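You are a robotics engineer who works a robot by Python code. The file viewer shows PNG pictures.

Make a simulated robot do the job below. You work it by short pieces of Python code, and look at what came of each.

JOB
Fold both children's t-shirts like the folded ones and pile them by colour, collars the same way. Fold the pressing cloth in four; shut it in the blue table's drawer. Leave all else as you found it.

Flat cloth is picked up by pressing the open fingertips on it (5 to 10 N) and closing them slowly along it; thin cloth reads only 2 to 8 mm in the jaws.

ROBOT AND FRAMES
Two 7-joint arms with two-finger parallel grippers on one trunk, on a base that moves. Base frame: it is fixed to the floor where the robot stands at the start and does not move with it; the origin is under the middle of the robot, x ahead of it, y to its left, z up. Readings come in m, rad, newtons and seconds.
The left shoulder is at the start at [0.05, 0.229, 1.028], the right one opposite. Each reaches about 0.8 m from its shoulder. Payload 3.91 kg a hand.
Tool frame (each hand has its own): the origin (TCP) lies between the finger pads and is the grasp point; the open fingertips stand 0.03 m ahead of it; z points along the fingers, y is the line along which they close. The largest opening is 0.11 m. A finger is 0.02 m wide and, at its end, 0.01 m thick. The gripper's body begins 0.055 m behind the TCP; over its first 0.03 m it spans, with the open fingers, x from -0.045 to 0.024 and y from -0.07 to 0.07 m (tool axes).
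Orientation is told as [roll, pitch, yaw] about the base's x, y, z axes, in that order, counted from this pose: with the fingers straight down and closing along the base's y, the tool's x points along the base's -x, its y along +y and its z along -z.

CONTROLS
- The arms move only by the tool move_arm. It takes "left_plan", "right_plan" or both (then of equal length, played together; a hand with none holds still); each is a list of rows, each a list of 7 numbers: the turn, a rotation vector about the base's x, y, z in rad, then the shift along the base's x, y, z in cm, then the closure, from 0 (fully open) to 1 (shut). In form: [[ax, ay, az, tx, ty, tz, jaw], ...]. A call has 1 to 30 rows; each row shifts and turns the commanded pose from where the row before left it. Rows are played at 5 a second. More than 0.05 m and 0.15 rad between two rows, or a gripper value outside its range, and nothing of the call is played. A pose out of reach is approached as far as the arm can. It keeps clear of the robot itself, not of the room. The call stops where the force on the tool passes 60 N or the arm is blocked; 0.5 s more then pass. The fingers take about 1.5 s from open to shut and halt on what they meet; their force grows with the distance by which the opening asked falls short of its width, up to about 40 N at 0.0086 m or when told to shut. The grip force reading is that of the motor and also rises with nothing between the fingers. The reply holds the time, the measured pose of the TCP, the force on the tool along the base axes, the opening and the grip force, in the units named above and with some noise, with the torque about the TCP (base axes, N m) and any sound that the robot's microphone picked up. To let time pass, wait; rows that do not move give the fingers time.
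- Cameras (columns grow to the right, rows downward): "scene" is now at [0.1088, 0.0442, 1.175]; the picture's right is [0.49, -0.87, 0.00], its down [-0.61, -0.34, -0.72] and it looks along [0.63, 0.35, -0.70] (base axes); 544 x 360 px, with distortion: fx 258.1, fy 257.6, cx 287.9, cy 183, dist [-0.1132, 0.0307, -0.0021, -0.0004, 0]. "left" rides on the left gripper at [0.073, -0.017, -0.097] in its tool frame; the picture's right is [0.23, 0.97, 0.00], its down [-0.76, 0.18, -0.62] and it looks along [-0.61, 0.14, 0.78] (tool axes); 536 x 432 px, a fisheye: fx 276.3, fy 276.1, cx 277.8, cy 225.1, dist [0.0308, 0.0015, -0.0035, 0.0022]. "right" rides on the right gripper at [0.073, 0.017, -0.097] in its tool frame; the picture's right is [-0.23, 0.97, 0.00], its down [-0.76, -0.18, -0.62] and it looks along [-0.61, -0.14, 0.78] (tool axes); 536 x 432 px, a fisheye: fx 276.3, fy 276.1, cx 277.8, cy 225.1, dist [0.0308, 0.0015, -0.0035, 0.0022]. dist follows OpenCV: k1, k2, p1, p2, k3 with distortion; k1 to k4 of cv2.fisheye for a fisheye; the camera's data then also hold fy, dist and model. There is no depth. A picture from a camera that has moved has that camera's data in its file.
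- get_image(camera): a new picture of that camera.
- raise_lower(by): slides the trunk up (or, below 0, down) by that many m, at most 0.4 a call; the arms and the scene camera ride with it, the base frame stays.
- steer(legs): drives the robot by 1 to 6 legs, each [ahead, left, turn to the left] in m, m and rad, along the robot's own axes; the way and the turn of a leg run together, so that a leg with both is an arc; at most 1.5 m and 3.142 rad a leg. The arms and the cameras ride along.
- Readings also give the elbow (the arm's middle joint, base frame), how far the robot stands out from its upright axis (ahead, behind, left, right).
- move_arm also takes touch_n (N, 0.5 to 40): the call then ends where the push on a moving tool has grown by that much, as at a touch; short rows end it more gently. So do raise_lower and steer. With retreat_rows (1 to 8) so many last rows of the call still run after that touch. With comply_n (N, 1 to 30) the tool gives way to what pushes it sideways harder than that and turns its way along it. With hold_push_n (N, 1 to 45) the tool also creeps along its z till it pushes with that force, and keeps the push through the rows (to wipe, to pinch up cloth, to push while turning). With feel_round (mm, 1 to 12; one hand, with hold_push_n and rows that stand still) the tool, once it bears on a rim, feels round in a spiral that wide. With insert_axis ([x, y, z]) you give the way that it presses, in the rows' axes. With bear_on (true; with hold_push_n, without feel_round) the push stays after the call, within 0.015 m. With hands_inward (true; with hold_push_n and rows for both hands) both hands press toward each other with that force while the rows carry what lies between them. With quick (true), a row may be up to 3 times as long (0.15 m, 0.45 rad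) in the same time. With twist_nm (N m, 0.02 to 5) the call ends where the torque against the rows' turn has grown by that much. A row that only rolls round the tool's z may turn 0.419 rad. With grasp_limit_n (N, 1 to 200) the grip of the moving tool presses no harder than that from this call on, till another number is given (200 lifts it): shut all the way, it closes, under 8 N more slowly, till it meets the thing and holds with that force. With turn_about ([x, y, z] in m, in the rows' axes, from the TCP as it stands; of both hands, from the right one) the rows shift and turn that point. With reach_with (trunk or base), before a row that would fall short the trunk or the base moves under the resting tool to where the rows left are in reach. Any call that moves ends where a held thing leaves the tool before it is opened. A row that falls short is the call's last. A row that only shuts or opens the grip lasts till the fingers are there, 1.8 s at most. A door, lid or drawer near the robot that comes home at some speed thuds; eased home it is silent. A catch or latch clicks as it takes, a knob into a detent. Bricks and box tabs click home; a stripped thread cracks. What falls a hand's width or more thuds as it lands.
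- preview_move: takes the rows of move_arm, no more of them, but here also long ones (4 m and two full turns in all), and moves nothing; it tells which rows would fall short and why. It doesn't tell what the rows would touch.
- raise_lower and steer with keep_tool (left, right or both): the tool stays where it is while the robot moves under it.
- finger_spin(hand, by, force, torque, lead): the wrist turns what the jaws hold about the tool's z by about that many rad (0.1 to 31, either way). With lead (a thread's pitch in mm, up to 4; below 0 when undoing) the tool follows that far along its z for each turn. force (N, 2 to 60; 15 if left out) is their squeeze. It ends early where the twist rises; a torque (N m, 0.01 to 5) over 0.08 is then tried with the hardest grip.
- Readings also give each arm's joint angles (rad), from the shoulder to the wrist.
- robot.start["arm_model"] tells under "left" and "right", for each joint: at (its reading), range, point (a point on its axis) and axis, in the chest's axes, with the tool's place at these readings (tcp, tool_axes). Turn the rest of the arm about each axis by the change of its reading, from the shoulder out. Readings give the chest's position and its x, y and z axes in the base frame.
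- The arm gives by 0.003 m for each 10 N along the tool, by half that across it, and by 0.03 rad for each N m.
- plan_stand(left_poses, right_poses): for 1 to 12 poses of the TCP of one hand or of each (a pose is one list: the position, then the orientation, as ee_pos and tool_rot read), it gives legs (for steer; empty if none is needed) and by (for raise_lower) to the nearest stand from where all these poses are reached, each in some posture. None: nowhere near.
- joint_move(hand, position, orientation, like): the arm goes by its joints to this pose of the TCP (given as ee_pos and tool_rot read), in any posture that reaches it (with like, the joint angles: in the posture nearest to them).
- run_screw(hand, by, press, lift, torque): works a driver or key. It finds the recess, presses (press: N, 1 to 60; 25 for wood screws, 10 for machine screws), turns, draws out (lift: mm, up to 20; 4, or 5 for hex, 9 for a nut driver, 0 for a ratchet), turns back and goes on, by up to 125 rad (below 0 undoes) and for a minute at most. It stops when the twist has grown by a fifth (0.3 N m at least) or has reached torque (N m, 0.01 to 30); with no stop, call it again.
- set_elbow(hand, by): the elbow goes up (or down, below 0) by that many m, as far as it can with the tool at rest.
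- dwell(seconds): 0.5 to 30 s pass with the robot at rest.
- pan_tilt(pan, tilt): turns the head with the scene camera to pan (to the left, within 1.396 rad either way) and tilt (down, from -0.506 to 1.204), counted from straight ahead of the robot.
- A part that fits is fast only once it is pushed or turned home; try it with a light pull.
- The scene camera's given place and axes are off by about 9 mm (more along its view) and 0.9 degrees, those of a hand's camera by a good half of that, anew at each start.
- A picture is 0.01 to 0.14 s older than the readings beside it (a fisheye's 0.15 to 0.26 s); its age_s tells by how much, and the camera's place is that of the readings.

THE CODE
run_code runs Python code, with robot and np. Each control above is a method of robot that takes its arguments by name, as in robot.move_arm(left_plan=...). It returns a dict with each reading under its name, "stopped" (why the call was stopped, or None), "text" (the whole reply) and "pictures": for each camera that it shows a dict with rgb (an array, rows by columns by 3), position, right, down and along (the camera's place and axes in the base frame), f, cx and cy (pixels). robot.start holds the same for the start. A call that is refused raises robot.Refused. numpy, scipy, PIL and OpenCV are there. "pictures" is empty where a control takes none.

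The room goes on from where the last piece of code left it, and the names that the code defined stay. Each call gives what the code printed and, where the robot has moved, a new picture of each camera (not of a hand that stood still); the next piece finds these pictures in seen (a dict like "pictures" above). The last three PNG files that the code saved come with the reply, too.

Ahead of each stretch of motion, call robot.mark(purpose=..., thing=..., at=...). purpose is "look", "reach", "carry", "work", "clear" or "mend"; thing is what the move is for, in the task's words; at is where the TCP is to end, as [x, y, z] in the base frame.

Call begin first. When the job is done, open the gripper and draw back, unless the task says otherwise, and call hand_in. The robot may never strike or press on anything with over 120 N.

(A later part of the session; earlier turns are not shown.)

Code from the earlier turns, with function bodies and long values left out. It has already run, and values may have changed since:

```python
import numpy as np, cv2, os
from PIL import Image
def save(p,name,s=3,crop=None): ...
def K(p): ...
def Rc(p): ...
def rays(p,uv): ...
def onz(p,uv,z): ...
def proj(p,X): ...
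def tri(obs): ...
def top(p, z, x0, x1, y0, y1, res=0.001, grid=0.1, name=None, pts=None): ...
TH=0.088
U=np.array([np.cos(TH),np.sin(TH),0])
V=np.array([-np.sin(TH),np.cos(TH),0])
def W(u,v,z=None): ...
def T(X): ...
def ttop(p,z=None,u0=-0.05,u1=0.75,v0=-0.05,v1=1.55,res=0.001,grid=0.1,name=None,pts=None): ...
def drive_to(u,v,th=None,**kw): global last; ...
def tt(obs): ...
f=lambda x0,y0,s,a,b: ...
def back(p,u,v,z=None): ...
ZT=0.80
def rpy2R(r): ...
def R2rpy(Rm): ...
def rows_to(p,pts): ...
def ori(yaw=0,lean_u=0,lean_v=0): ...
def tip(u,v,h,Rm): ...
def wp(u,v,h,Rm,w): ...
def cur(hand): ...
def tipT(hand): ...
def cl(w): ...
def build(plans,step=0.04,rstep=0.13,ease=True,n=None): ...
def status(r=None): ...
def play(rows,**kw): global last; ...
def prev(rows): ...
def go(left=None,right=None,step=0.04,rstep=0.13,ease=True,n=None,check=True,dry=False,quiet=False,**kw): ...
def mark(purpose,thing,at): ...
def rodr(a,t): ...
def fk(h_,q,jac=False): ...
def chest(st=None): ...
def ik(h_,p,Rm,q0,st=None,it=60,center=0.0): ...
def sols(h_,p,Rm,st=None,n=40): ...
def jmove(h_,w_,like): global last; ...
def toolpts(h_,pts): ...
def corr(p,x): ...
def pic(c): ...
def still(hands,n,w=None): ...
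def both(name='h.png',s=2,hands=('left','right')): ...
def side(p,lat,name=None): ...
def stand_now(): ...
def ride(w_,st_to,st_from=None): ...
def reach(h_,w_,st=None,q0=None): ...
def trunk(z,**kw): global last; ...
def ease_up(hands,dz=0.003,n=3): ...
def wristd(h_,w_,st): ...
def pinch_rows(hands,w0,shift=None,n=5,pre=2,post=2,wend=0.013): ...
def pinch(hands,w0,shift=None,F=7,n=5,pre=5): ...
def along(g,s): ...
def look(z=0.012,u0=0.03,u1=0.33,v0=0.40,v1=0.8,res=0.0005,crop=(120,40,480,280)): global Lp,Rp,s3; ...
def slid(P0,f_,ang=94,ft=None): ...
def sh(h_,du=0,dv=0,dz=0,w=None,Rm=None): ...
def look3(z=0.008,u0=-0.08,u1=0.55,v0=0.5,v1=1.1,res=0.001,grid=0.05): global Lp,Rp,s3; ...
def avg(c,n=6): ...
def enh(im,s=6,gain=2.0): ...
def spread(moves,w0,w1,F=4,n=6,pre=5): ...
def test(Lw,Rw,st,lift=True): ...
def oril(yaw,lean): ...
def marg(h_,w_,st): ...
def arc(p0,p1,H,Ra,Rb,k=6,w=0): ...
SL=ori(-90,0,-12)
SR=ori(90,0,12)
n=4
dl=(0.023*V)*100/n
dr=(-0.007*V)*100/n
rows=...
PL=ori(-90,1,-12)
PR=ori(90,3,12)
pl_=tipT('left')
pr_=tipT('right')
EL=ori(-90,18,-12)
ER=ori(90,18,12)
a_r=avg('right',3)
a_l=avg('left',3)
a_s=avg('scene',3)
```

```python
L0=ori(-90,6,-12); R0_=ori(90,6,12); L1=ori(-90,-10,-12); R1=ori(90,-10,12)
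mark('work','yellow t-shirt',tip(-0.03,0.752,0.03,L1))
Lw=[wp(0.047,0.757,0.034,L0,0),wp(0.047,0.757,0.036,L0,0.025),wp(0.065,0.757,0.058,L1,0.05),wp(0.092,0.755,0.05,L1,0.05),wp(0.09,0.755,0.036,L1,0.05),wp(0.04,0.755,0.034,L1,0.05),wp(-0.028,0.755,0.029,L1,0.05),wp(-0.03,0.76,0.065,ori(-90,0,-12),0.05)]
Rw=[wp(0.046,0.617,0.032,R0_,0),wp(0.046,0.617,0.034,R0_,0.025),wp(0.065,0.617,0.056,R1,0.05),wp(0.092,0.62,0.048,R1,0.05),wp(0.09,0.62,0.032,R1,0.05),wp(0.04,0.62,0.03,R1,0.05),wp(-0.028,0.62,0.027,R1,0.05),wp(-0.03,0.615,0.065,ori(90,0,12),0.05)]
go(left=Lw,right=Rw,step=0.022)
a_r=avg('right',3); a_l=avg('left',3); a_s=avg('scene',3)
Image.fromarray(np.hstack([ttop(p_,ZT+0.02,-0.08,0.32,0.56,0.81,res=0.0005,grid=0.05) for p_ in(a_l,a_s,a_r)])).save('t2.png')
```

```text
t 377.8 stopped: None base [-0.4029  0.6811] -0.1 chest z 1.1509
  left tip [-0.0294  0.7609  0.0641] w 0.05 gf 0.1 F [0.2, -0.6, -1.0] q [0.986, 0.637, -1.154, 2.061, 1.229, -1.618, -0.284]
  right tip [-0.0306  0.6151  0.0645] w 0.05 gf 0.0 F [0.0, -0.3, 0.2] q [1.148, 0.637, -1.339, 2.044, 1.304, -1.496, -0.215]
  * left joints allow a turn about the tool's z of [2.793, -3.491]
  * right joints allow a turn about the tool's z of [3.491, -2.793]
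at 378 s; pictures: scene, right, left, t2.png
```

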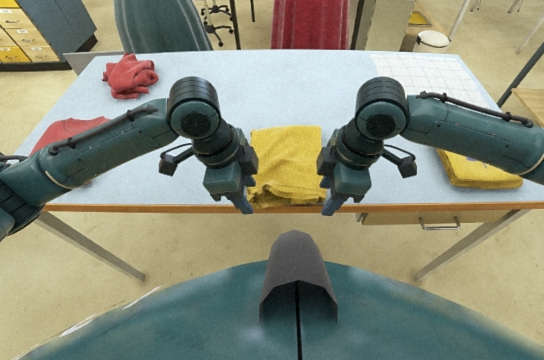

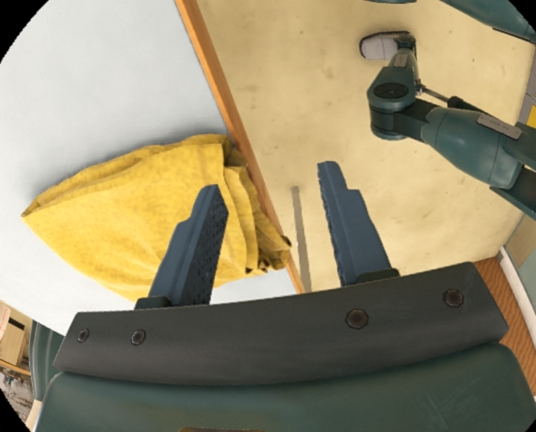

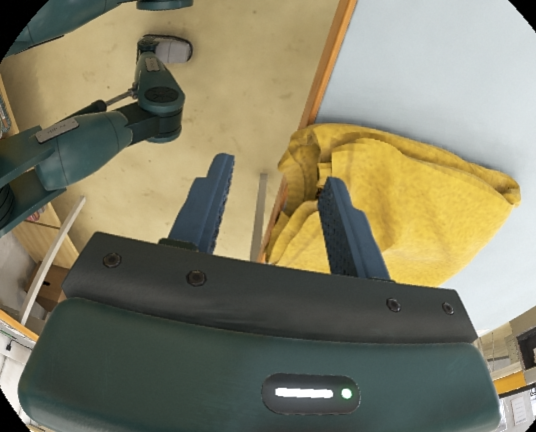

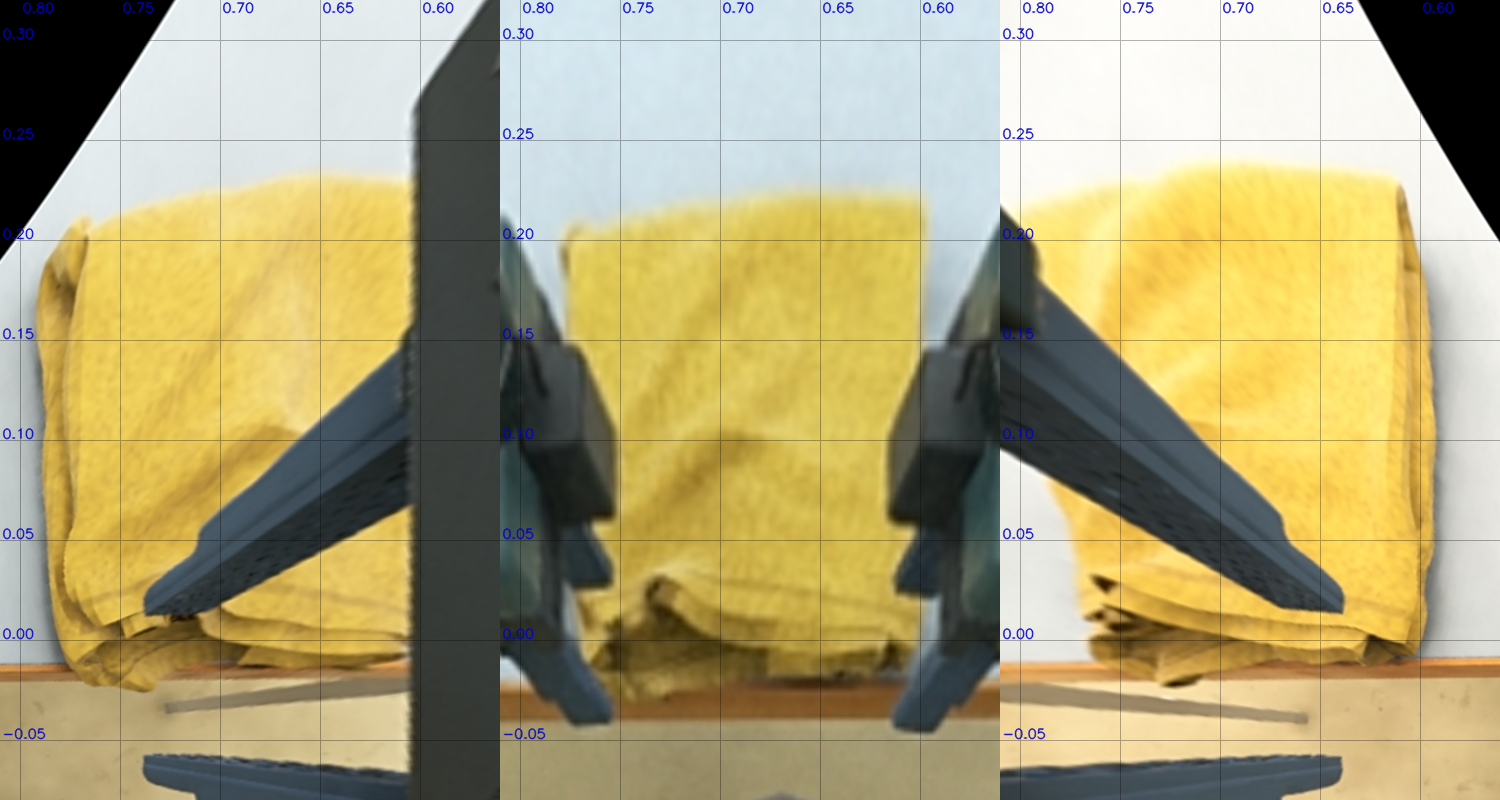

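```python
SL=ori(-90,0,-12); SR=ori(90,0,12)
mark('work','yellow t-shirt',tip(0.04,0.755,0.02,SL))
go(left=[wp(0.06,0.76,0.065,SL,0.04),wp(0.085,0.758,0.03,SL,0.04)],right=[wp(0.06,0.618,0.065,SR,0.04),wp(0.085,0.621,0.028,SR,0.04)],step=0.035,quiet=True)
n=5
dl=(-0.044*U)*100/n; dr=(-0.044*U)*100/n
rows={'left_plan':[[0,0,0,0,0,0,cl(0.04)]]*6+[[0,0,0,*map(float,dl),cl(0.04)]]*n,'right_plan':[[0,0,0,0,0,0,cl(0.04)]]*6+[[0,0,0,*map(float,dr),cl(0.04)]]*n}
play(rows,hold_push_n=6); status()
GL=ori(-90,86,0); GR=ori(90,86,0)
for st in [(-0.46,0.685,0,1.15),(-0.52,0.685,0,1.15),(-0.52,0.685,0,1.10),(-0.56,0.685,0,1.10)]:
    print(st,reach('left',wp(-0.10,0.758,0.0,GL,0),st),reach('left',wp(-0.018,0.758,0.01,GL,0),st),reach('right',wp(-0.10,0.62,0.0,GR,0),st))
```

```text
t 382.4 stopped: None base [-0.4029  0.6811] -0.1 chest z 1.1511
  left tip [0.0415 0.7518 0.0129] w 0.0382 gf 0.9 F [1.9, -0.3, 4.8] q [0.967, 0.529, -1.176, 1.717, 1.171, -1.503, -0.513]
  right tip [0.0414 0.6246 0.0117] w 0.0404 gf 0.0 F [1.4, -0.2, 3.7] q [1.1, 0.517, -1.353, 1.696, 1.248, -1.403, -0.452]
  * left joints allow a turn about the tool's z of [2.443, -3.84]
  * right joints allow a turn about the tool's z of [3.84, -2.618]
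(-0.46, 0.685, 0, 1.15) err 0.0001 q [ 0.21  0.52 -1.51  1.93 -1.27 -1.47  0.14] margin 0.53 err 0.0000 q [ 0.39  0.5  -1.46  1.85 -1.08 -1.38  0.15] margin 0.63 err 0.0001 q [ 0.3   0.49 -1.61  1.92 -1.22 -1.56  0.15] margin 0.45
(-0.52, 0.685, 0, 1.15) err 0.0000 q [ 0.34  0.5  -1.47  1.85 -1.14 -1.4   0.16] margin 0.61 err 0.0000 q [ 0.5   0.46 -1.42  1.72 -0.98 -1.27  0.18] margin 0.73 err 0.0001 q [ 0.44  0.48 -1.59  1.84 -1.08 -1.49  0.2 ] margin 0.52
(-0.52, 0.685, 0, 1.1) err 0.0001 q [ 0.4   0.53 -1.48  2.02 -1.06 -1.46  0.03] margin 0.49 err 0.0000 q [ 0.57  0.5  -1.42  1.88 -0.88 -1.34  0.06] margin 0.63 err 0.0001 q [ 0.51  0.51 -1.59  2.01 -1.01 -1.55  0.07] margin 0.46
(-0.56, 0.685, 0, 1.1) err 0.0000 q [ 0.48  0.52 -1.45  1.95 -0.97 -1.4   0.06] margin 0.57 err 0.0000 q [ 0.63  0.47 -1.39  1.77 -0.82 -1.26  0.09] margin 0.74 err 0.0001 q [ 0.59  0.5  -1.57  1.93 -0.91 -1.49  0.11] margin 0.52
at 383 s; pictures: scene, right, left
```

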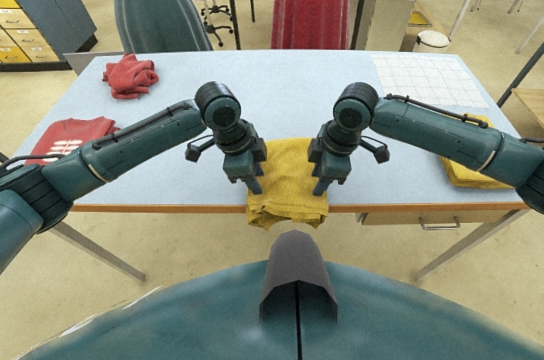

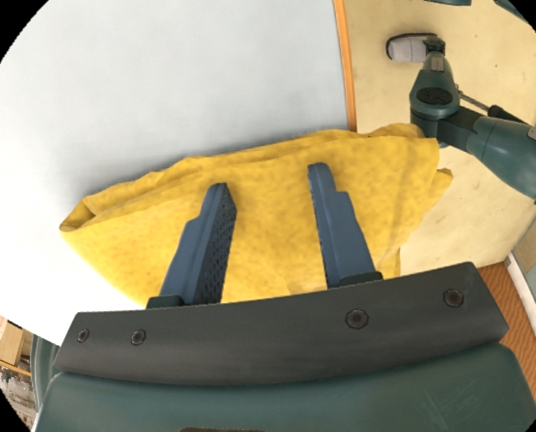

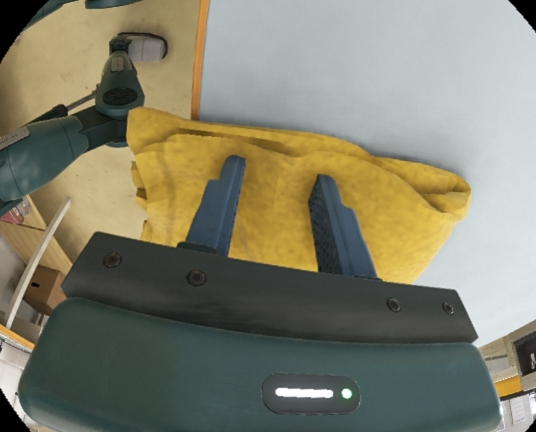

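```python
mark('reach','yellow t-shirt',tip(-0.09,0.758,0.008,GL))
go(left=[sh('left',0,0.004,0.04),wp(0.04,0.76,0.085,ori(-90,25,-8),0.06)],right=[sh('right',0,-0.004,0.04),wp(0.04,0.617,0.085,ori(90,25,8),0.06)],step=0.04,quiet=True)
drive_to(-0.53,0.685,TH)
go(left=[wp(-0.095,0.76,0.05,ori(-90,60,-4),0.085),wp(-0.085,0.76,0.008,GL,0.09)],right=[wp(-0.095,0.618,0.05,ori(90,60,4),0.085),wp(-0.085,0.618,0.008,GR,0.09)],step=0.04,rstep=0.145)
a_r=avg('right',3); a_l=avg('left',3); a_s=avg('scene',3)
save(a_l,'l.png',2);save(a_r,'r.png',2); save(a_s,'s.png',4,(200,90,380,230))
```

```text
[-0.12710821298988476, 0.0037281331981646104, 0.0020000000000000018] None [-0.5299  0.6836  0.    ] 0.092
t 389.7 stopped: None base [-0.5302  0.6853] 0.3 chest z 1.1507
  left tip [-0.0842  0.7605  0.0077] w 0.0904 gf 0.1 F [0.2, -0.8, -1.4] q [0.688, 0.483, -1.801, 1.833, -0.897, -1.587, 0.307]
  right tip [-0.0849  0.6183  0.0077] w 0.091 gf 0.1 F [-0.4, 0.6, 0.9] q [0.831, 0.417, -1.976, 1.822, -0.778, -1.71, 0.396]
  * left joints allow a turn about the tool's z of [3.84, -2.967]
  * right joints allow a turn about the tool's z of [2.967, -3.84]
at 390 s; pictures: scene, right, left, l.png, r.png, s.png
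```

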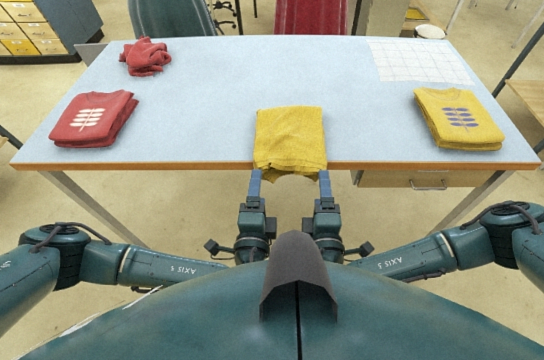

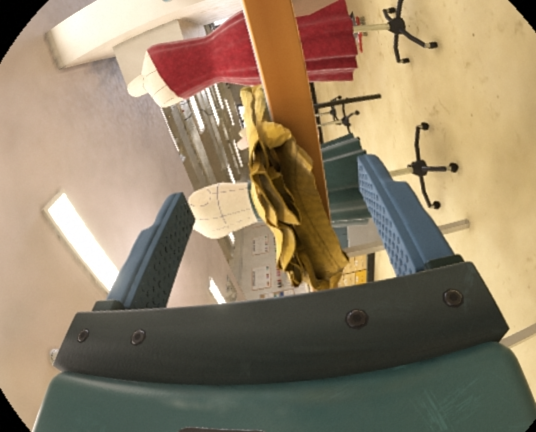

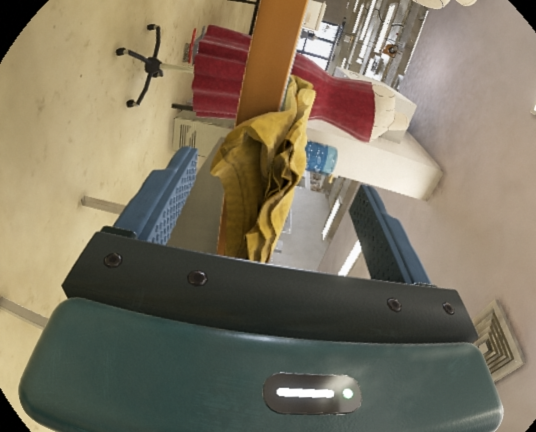

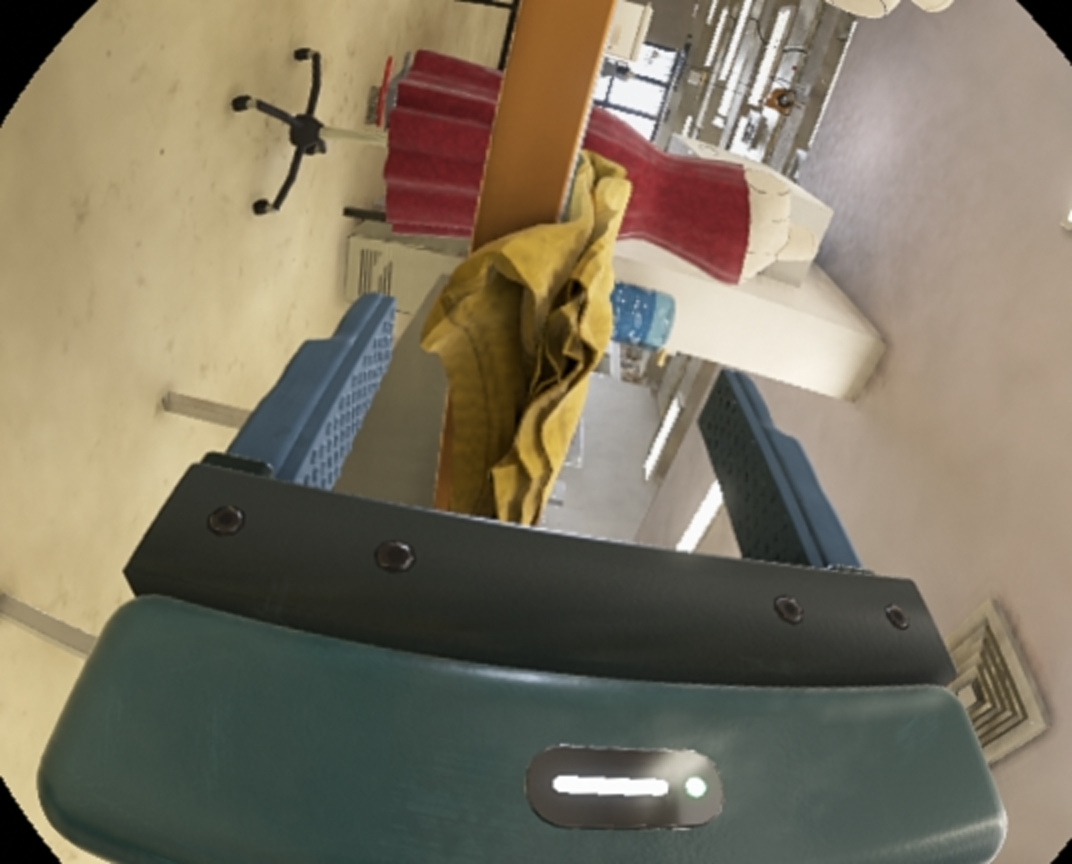

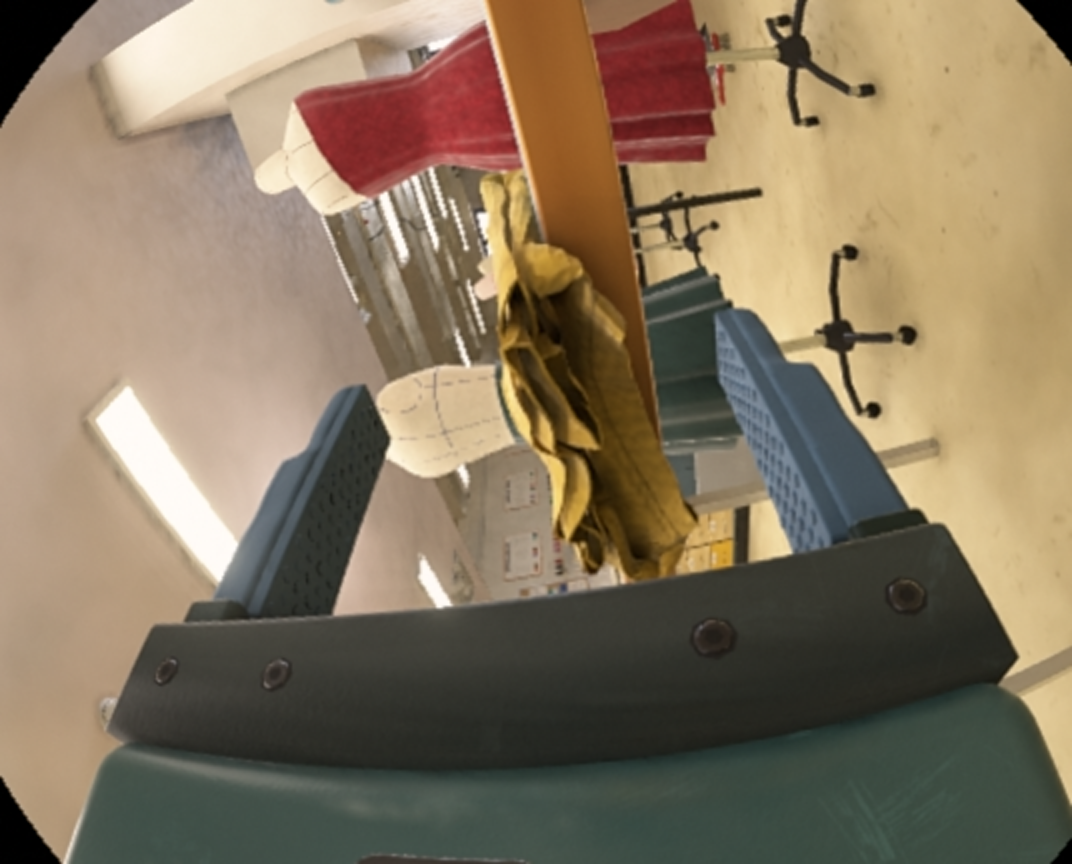

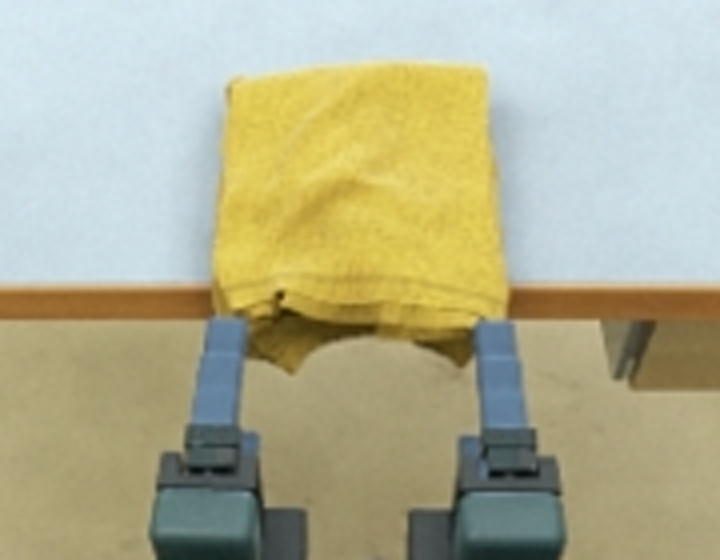

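```python
mark('reach','yellow t-shirt',tip(-0.018,0.758,0.008,GL))
go(left=[wp(-0.06,0.758,-0.002,GL,0.09),wp(-0.018,0.758,-0.002,GL,0.09),wp(-0.0175,0.758,0.008,GL,0.012),wp(-0.0175,0.758,0.008,GL,0.0)],right=[wp(-0.06,0.621,-0.002,GR,0.09),wp(-0.018,0.621,-0.002,GR,0.09),wp(-0.0175,0.621,0.008,GR,0.012),wp(-0.0175,0.621,0.008,GR,0.0)],step=0.022,quiet=True)
play(still(['left','right'],2)); status()
a_r=avg('right',3); a_l=avg('left',3); a_s=avg('scene',3)
Image.fromarray(np.hstack([enh(a_l['rgb'][30:270,160:400],3,1.3),enh(a_r['rgb'][30:270,160:400],3,1.3)])).save('l.png'); save(a_s,'s.png',4,(200,90,380,230))
```

```text
t 397.8 stopped: None base [-0.5302  0.6853] 0.3 chest z 1.1512
  left tip [-0.0177  0.7576  0.0085] w 0.0086 gf 12.8 F [0.4, -1.0, -1.5] q [0.773, 0.447, -1.742, 1.682, -0.801, -1.435, 0.349]
  right tip [-0.0177  0.6206  0.0077] w 0.0074 gf 13.8 F [-0.3, 0.6, 0.8] q [0.901, 0.391, -1.911, 1.667, -0.689, -1.543, 0.443]
  * left_mean force [0.46, -1.01, -1.52]
  * right_mean force [-0.24, 0.65, 0.85]
  * left joints allow a turn about the tool's z of [3.84, -2.967]
  * right joints allow a turn about the tool's z of [2.967, -3.84]
at 398 s; pictures: scene, right, left, l.png, s.png
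```

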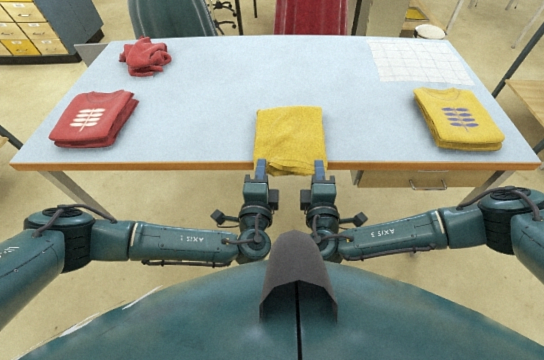

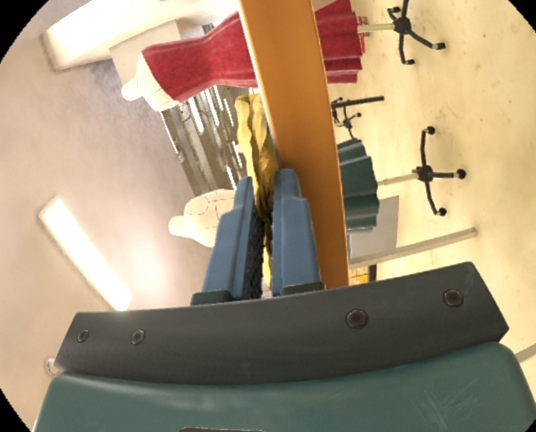

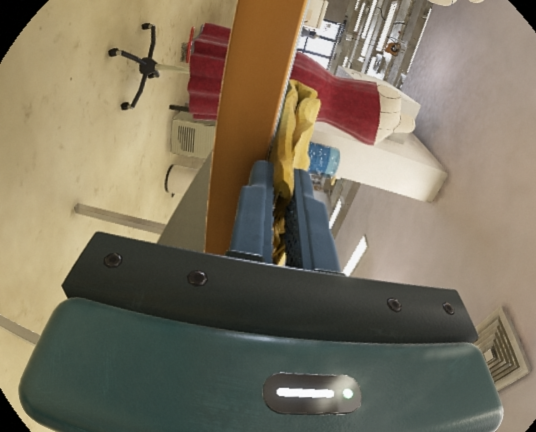

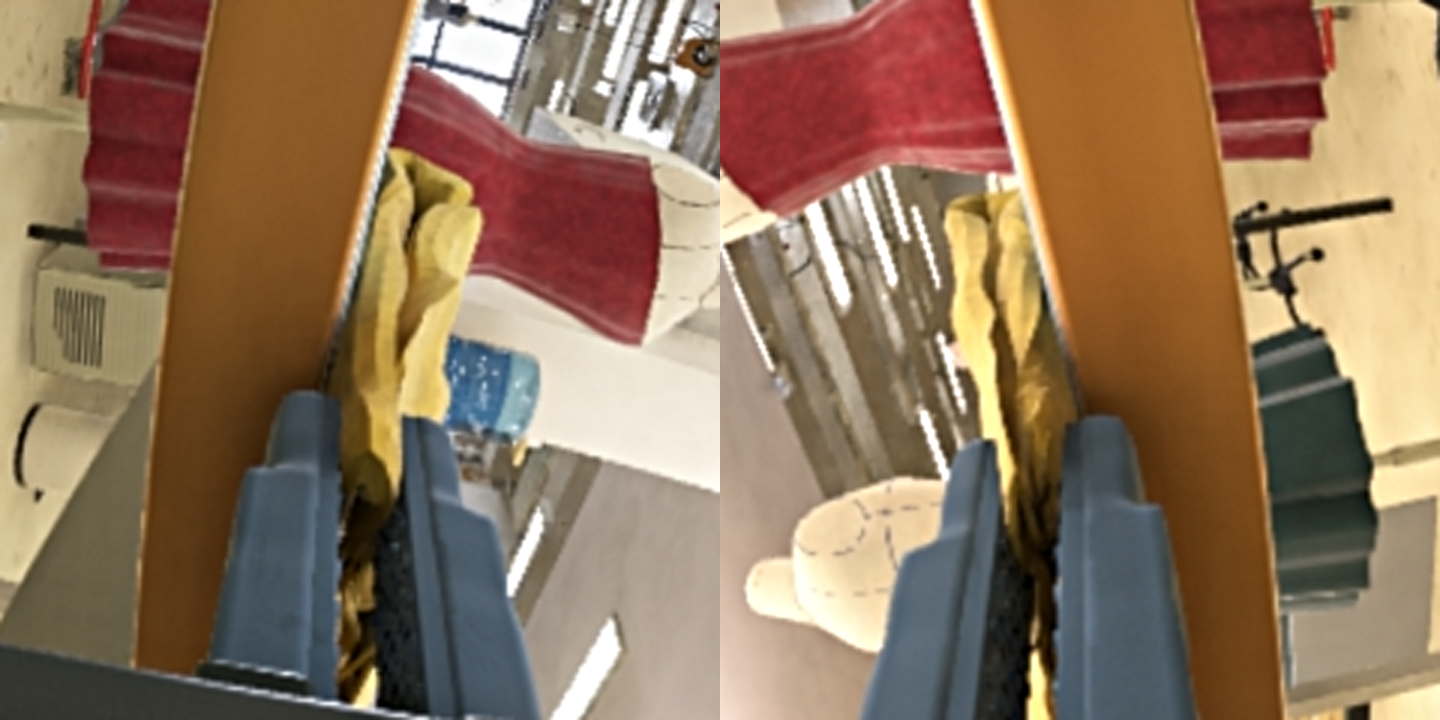

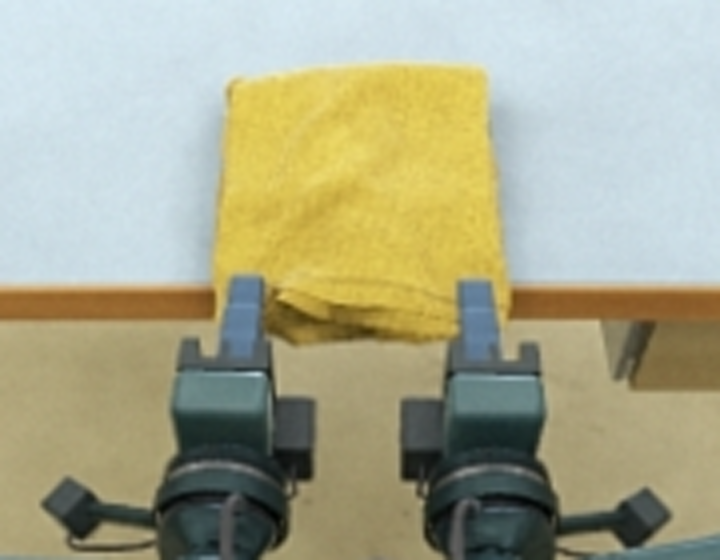

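```python
mark('carry','yellow t-shirt',tip(0.0,0.758,0.29,ori(-90,30,0)))
P=[(-0.016,0.05,78),(0.005,0.13,58),(0.015,0.21,42),(0.0,0.285,30)]
go(left=[wp(u_,0.759,h_,ori(-90,l_,-4*(86-l_)/56),0) for u_,h_,l_ in P],right=[wp(u_,0.62,h_,ori(90,l_,4*(86-l_)/56),0) for u_,h_,l_ in P],step=0.03,rstep=0.11)
a_r=avg('right',3); a_l=avg('left',3); a_s=avg('scene',3)
save(a_s,'s.png',4,(180,10,400,200))
```

```text
t 400.7 stopped: None base [-0.5302  0.6853] 0.3 chest z 1.1497
  left tip [0.0001 0.7595 0.2847] w 0.0086 gf 13.5 F [-0.3, -1.0, -1.6] q [1.506, 0.433, -1.086, 1.778, 1.101, -1.799, -0.41]
  right tip [0.0001 0.6201 0.2853] w 0.0073 gf 13.3 F [-0.2, 0.4, -0.4] q [1.583, 0.45, -1.18, 1.773, 1.168, -1.73, -0.367]
  * left joints allow a turn about the tool's z of [2.618, -3.491]
  * right joints allow a turn about the tool's z of [3.491, -2.618]
at 404 s; pictures: scene, right, left, s.png
```

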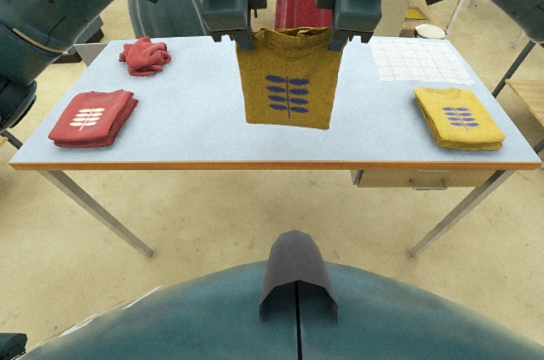

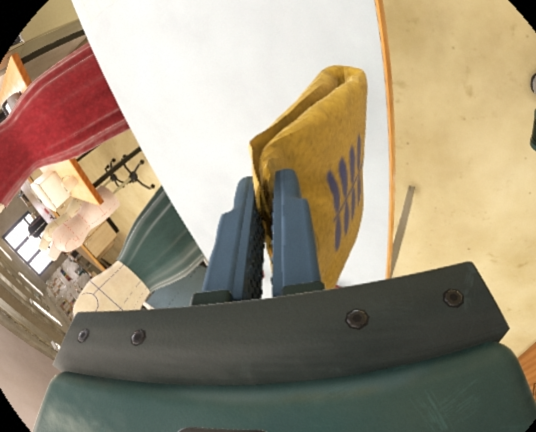

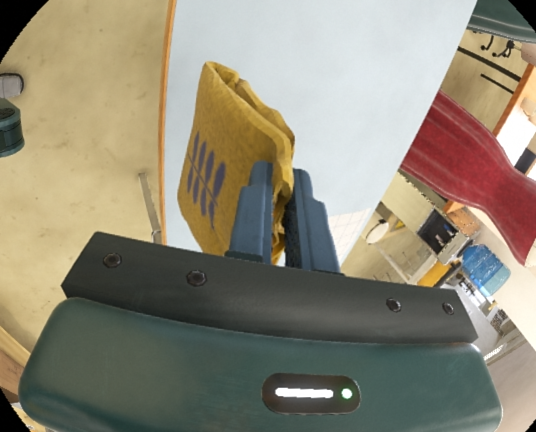

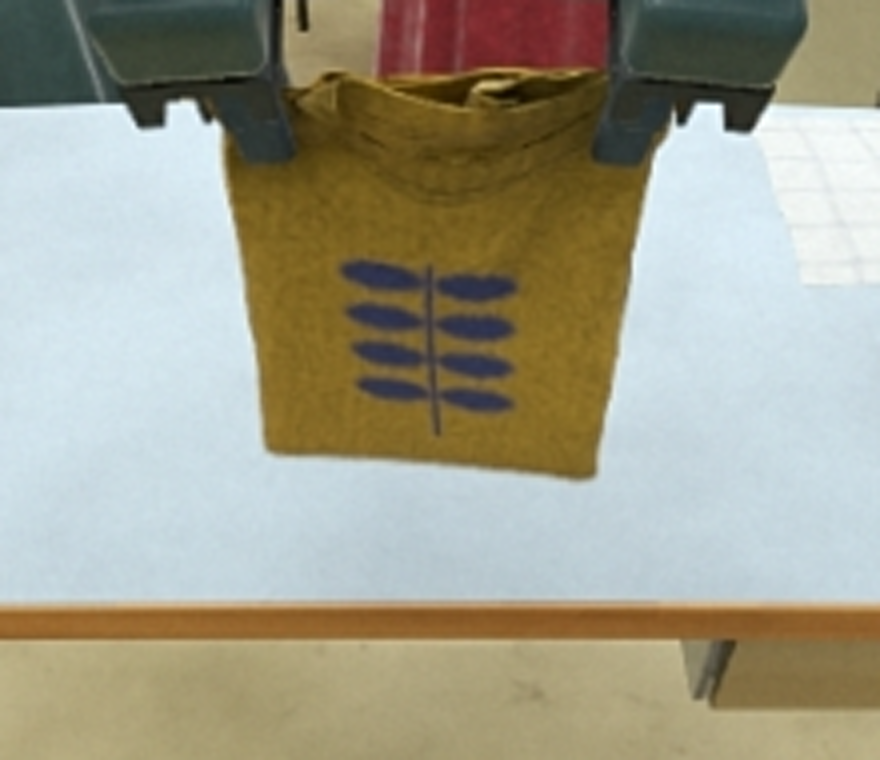

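```python
print(tt([(a_l,(206,63)),(a_s,f(180,10,4,268,452))]), tt([(a_r,(362,69)),(a_s,f(180,10,4,595,478))]))
ttop(a_s,ZT+0.035,-0.02,0.33,0.06,0.38,res=0.0005,grid=0.05,name='t1.png')
mark('carry','yellow t-shirt',tip(0.06,0.283,0.275,ori(-90,20,0)))
drive_to(-0.31,0.212,TH); status()
a_r=avg('right',3); a_l=avg('left',3); a_s=avg('scene',3)
Image.fromarray(np.hstack([ttop(p_,ZT+0.035,-0.02,0.33,0.08,0.35,res=0.0005,grid=0.05) for p_ in(a_l,a_s,a_r)])).save('t2.png')
```

```text
(array([0.011 , 0.7788, 0.9033]), array([0.001, 0.001])) (array([-0.0034,  0.6035,  0.9019]), array([0.0034, 0.0034]))
[0.21880697827954415, -0.47391065539114713, -0.006000000000000005] None [-0.304   0.2079  0.    ] 0.097
t 408.4 stopped: None base [-0.304   0.2079] 0.5 chest z 1.15
  left tip [0.2229 0.287  0.2848] w 0.0086 gf 13.0 F [0.0, -1.1, -1.1] q [1.506, 0.431, -1.086, 1.78, 1.098, -1.798, -0.408]
  right tip [0.2236 0.1479 0.2852] w 0.0073 gf 13.5 F [-0.4, 0.4, -0.1] q [1.581, 0.452, -1.18, 1.775, 1.166, -1.728, -0.367]
at 409 s; pictures: scene, right, left, t1.png, t2.png
```

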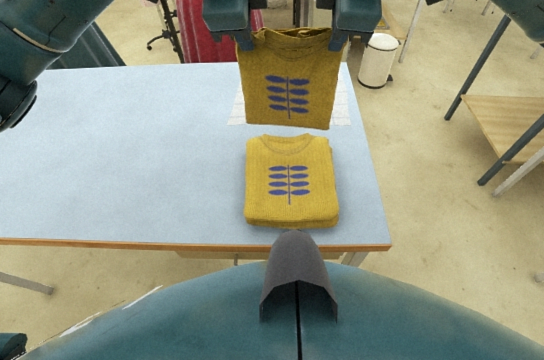

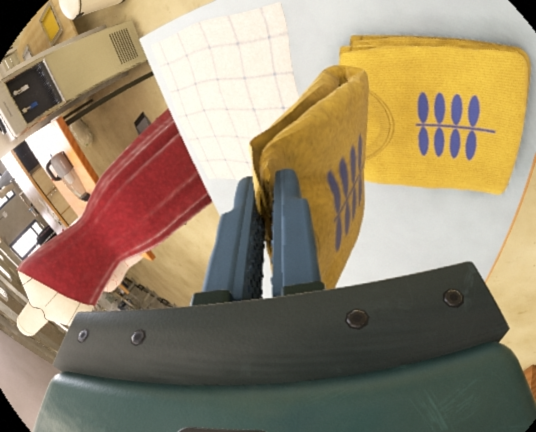

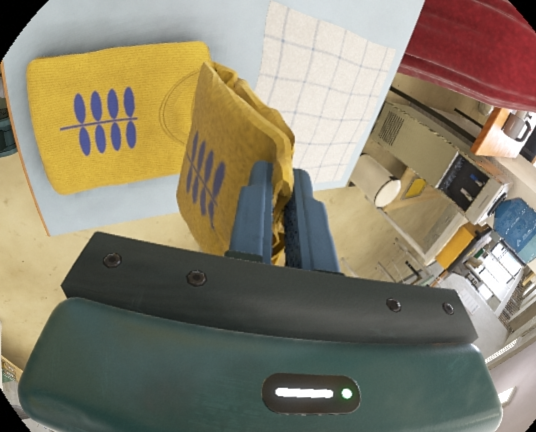

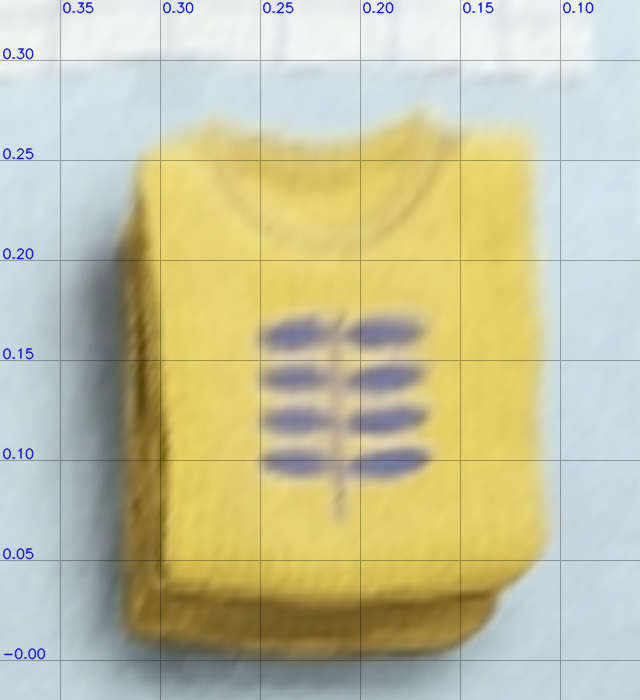

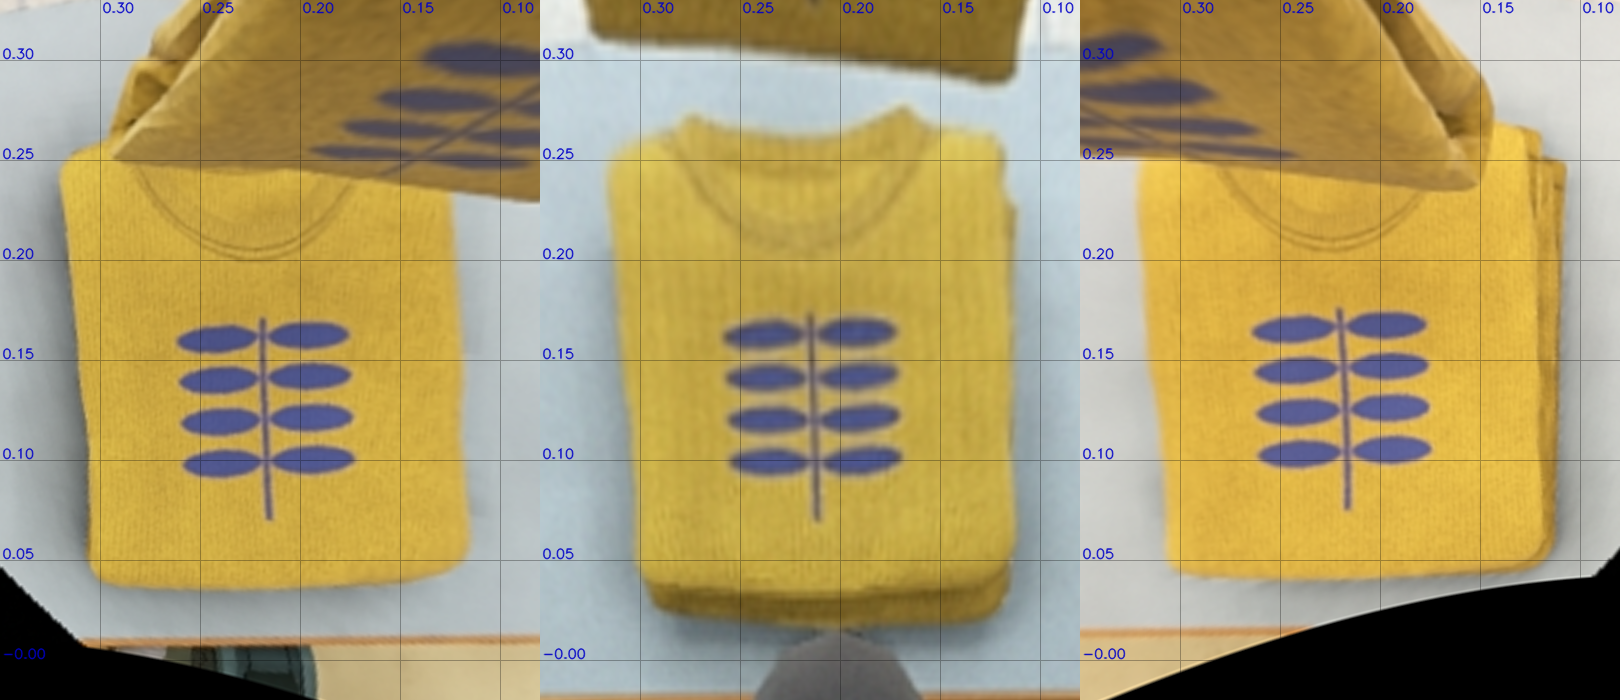

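```python
P=[(0.11,0.212,0.27,22),(0.052,0.211,0.24,16),(0.05,0.211,0.224,12),(0.078,0.212,0.205,4),(0.135,0.215,0.172,-10),(0.192,0.219,0.118,-20),(0.222,0.221,0.064,-22)]
mark('carry','yellow t-shirt',tip(0.222,0.291,0.064,ori(-90,-22,-4)))
go(left=[wp(u_+0.0,v_+0.0705,h_,ori(-90,l_,-4),0) for u_,v_,h_,l_ in P],right=[wp(u_+0.008,v_-0.0695,h_,ori(90,l_,4),0) for u_,v_,h_,l_ in P],step=0.022,rstep=0.1)
a_r=avg('right',3); a_l=avg('left',3); a_s=avg('scene',3)
Image.fromarray(np.hstack([ttop(p_,ZT+0.05,-0.02,0.33,0.08,0.35,res=0.0005,grid=0.05) for p_ in(a_l,a_s,a_r)])).save('t2.png')
```

```text
t 414.0 stopped: None base [-0.3039  0.2077] 0.5 chest z 1.1496
  left tip [0.2225 0.2905 0.0642] w 0.0086 gf 12.4 F [0.9, -1.4, 0.8] q [1.393, 0.113, -1.477, 0.721, 1.676, -1.765, -0.958]
  right tip [0.2303 0.1513 0.0641] w 0.0074 gf 13.2 F [0.4, 0.6, 1.8] q [1.386, 0.047, -1.435, 0.621, 1.632, -1.773, -0.976]
  * left joints allow a turn about the tool's z of [1.92, -4.014]
  * right joints allow a turn about the tool's z of [4.014, -1.92]
at 414 s; pictures: scene, right, left, t2.png
```

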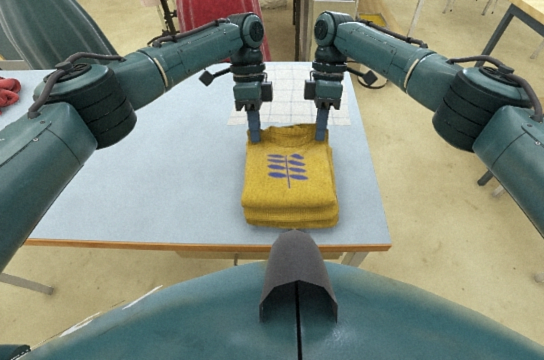

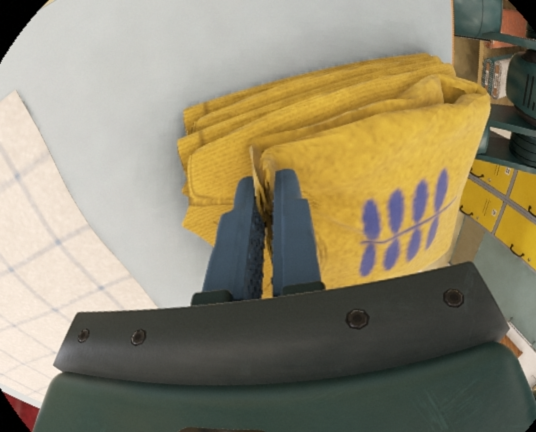

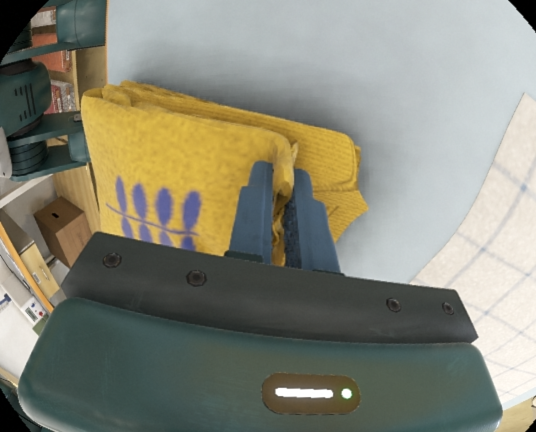

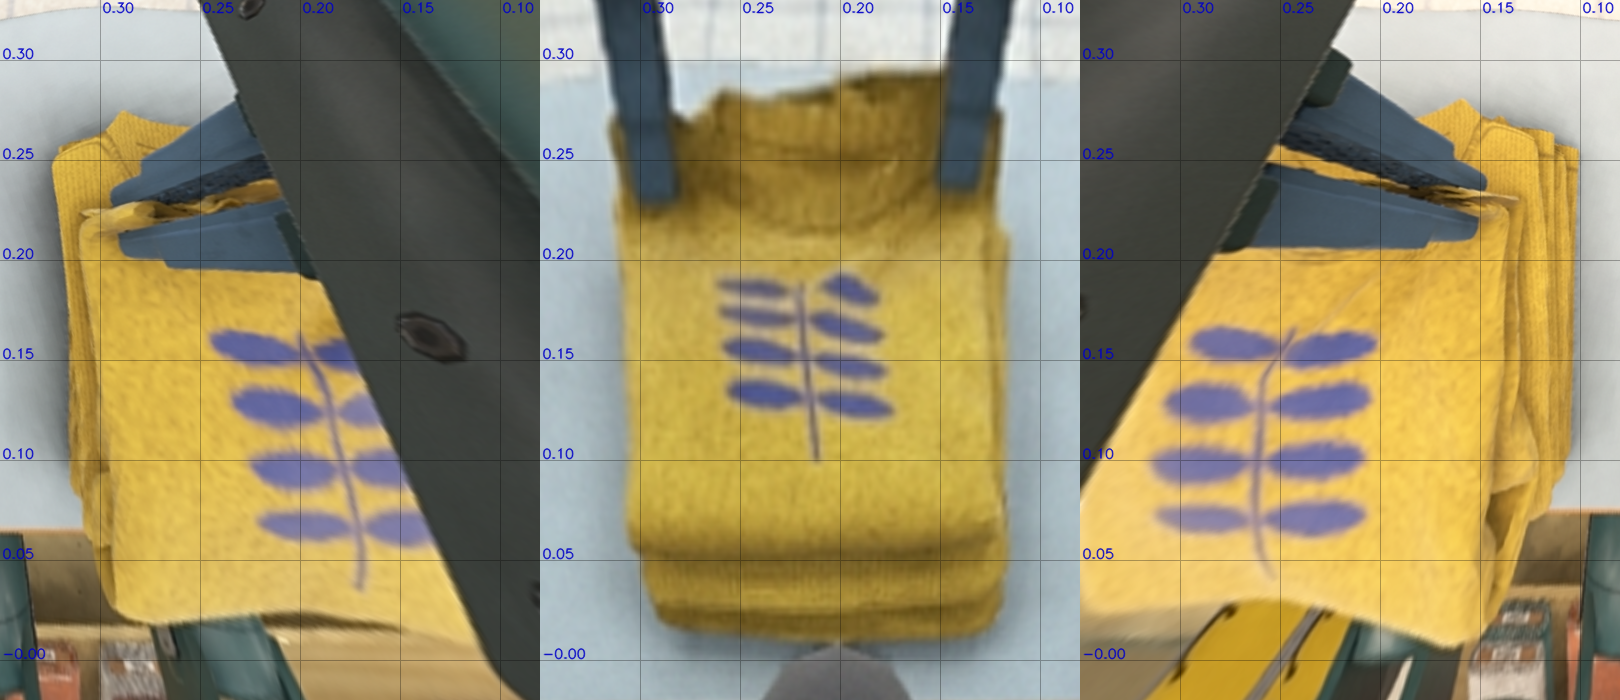

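```python
mark('clear','yellow t-shirt',tip(0.30,0.30,0.12,ori(-90,0,-4)))
P=[(0.222,0.064,-22,0.02),(0.228,0.066,-20,0.05),(0.255,0.067,-13,0.05),(0.292,0.065,-5,0.05),(0.305,0.085,0,0.05),(0.30,0.14,5,0.05)]
go(left=[wp(u_,0.291,h_,ori(-90,l_,-4),w_) for u_,h_,l_,w_ in P],right=[wp(u_+0.006,0.151,h_,ori(90,l_,4),w_) for u_,h_,l_,w_ in P],step=0.022,rstep=0.1)
a_r=avg('right',3); a_l=avg('left',3); a_s=avg('scene',3)
Image.fromarray(np.hstack([ttop(p_,ZT+0.058,-0.02,0.33,0.08,0.35,res=0.0005,grid=0.05) for p_ in(a_l,a_s,a_r)])).save('t2.png')
save(a_s,'s.png',6,(220,100,370,250))
```

```text
t 416.8 stopped: None base [-0.3039  0.2077] 0.5 chest z 1.1489
  left tip [0.2989 0.2914 0.139 ] w 0.05 gf 0.0 F [0.3, -0.5, -0.9] q [1.555, 0.243, -1.504, 1.005, 1.513, -1.503, -0.822]
  right tip [0.3061 0.1501 0.1388] w 0.0498 gf 0.0 F [0.0, 0.0, 0.2] q [1.541, 0.187, -1.471, 0.93, 1.484, -1.52, -0.82]
  * left joints allow a turn about the tool's z of [2.094, -3.84]
  * right joints allow a turn about the tool's z of [3.84, -2.094]
at 417 s; pictures: scene, right, left, t2.png, s.png
```

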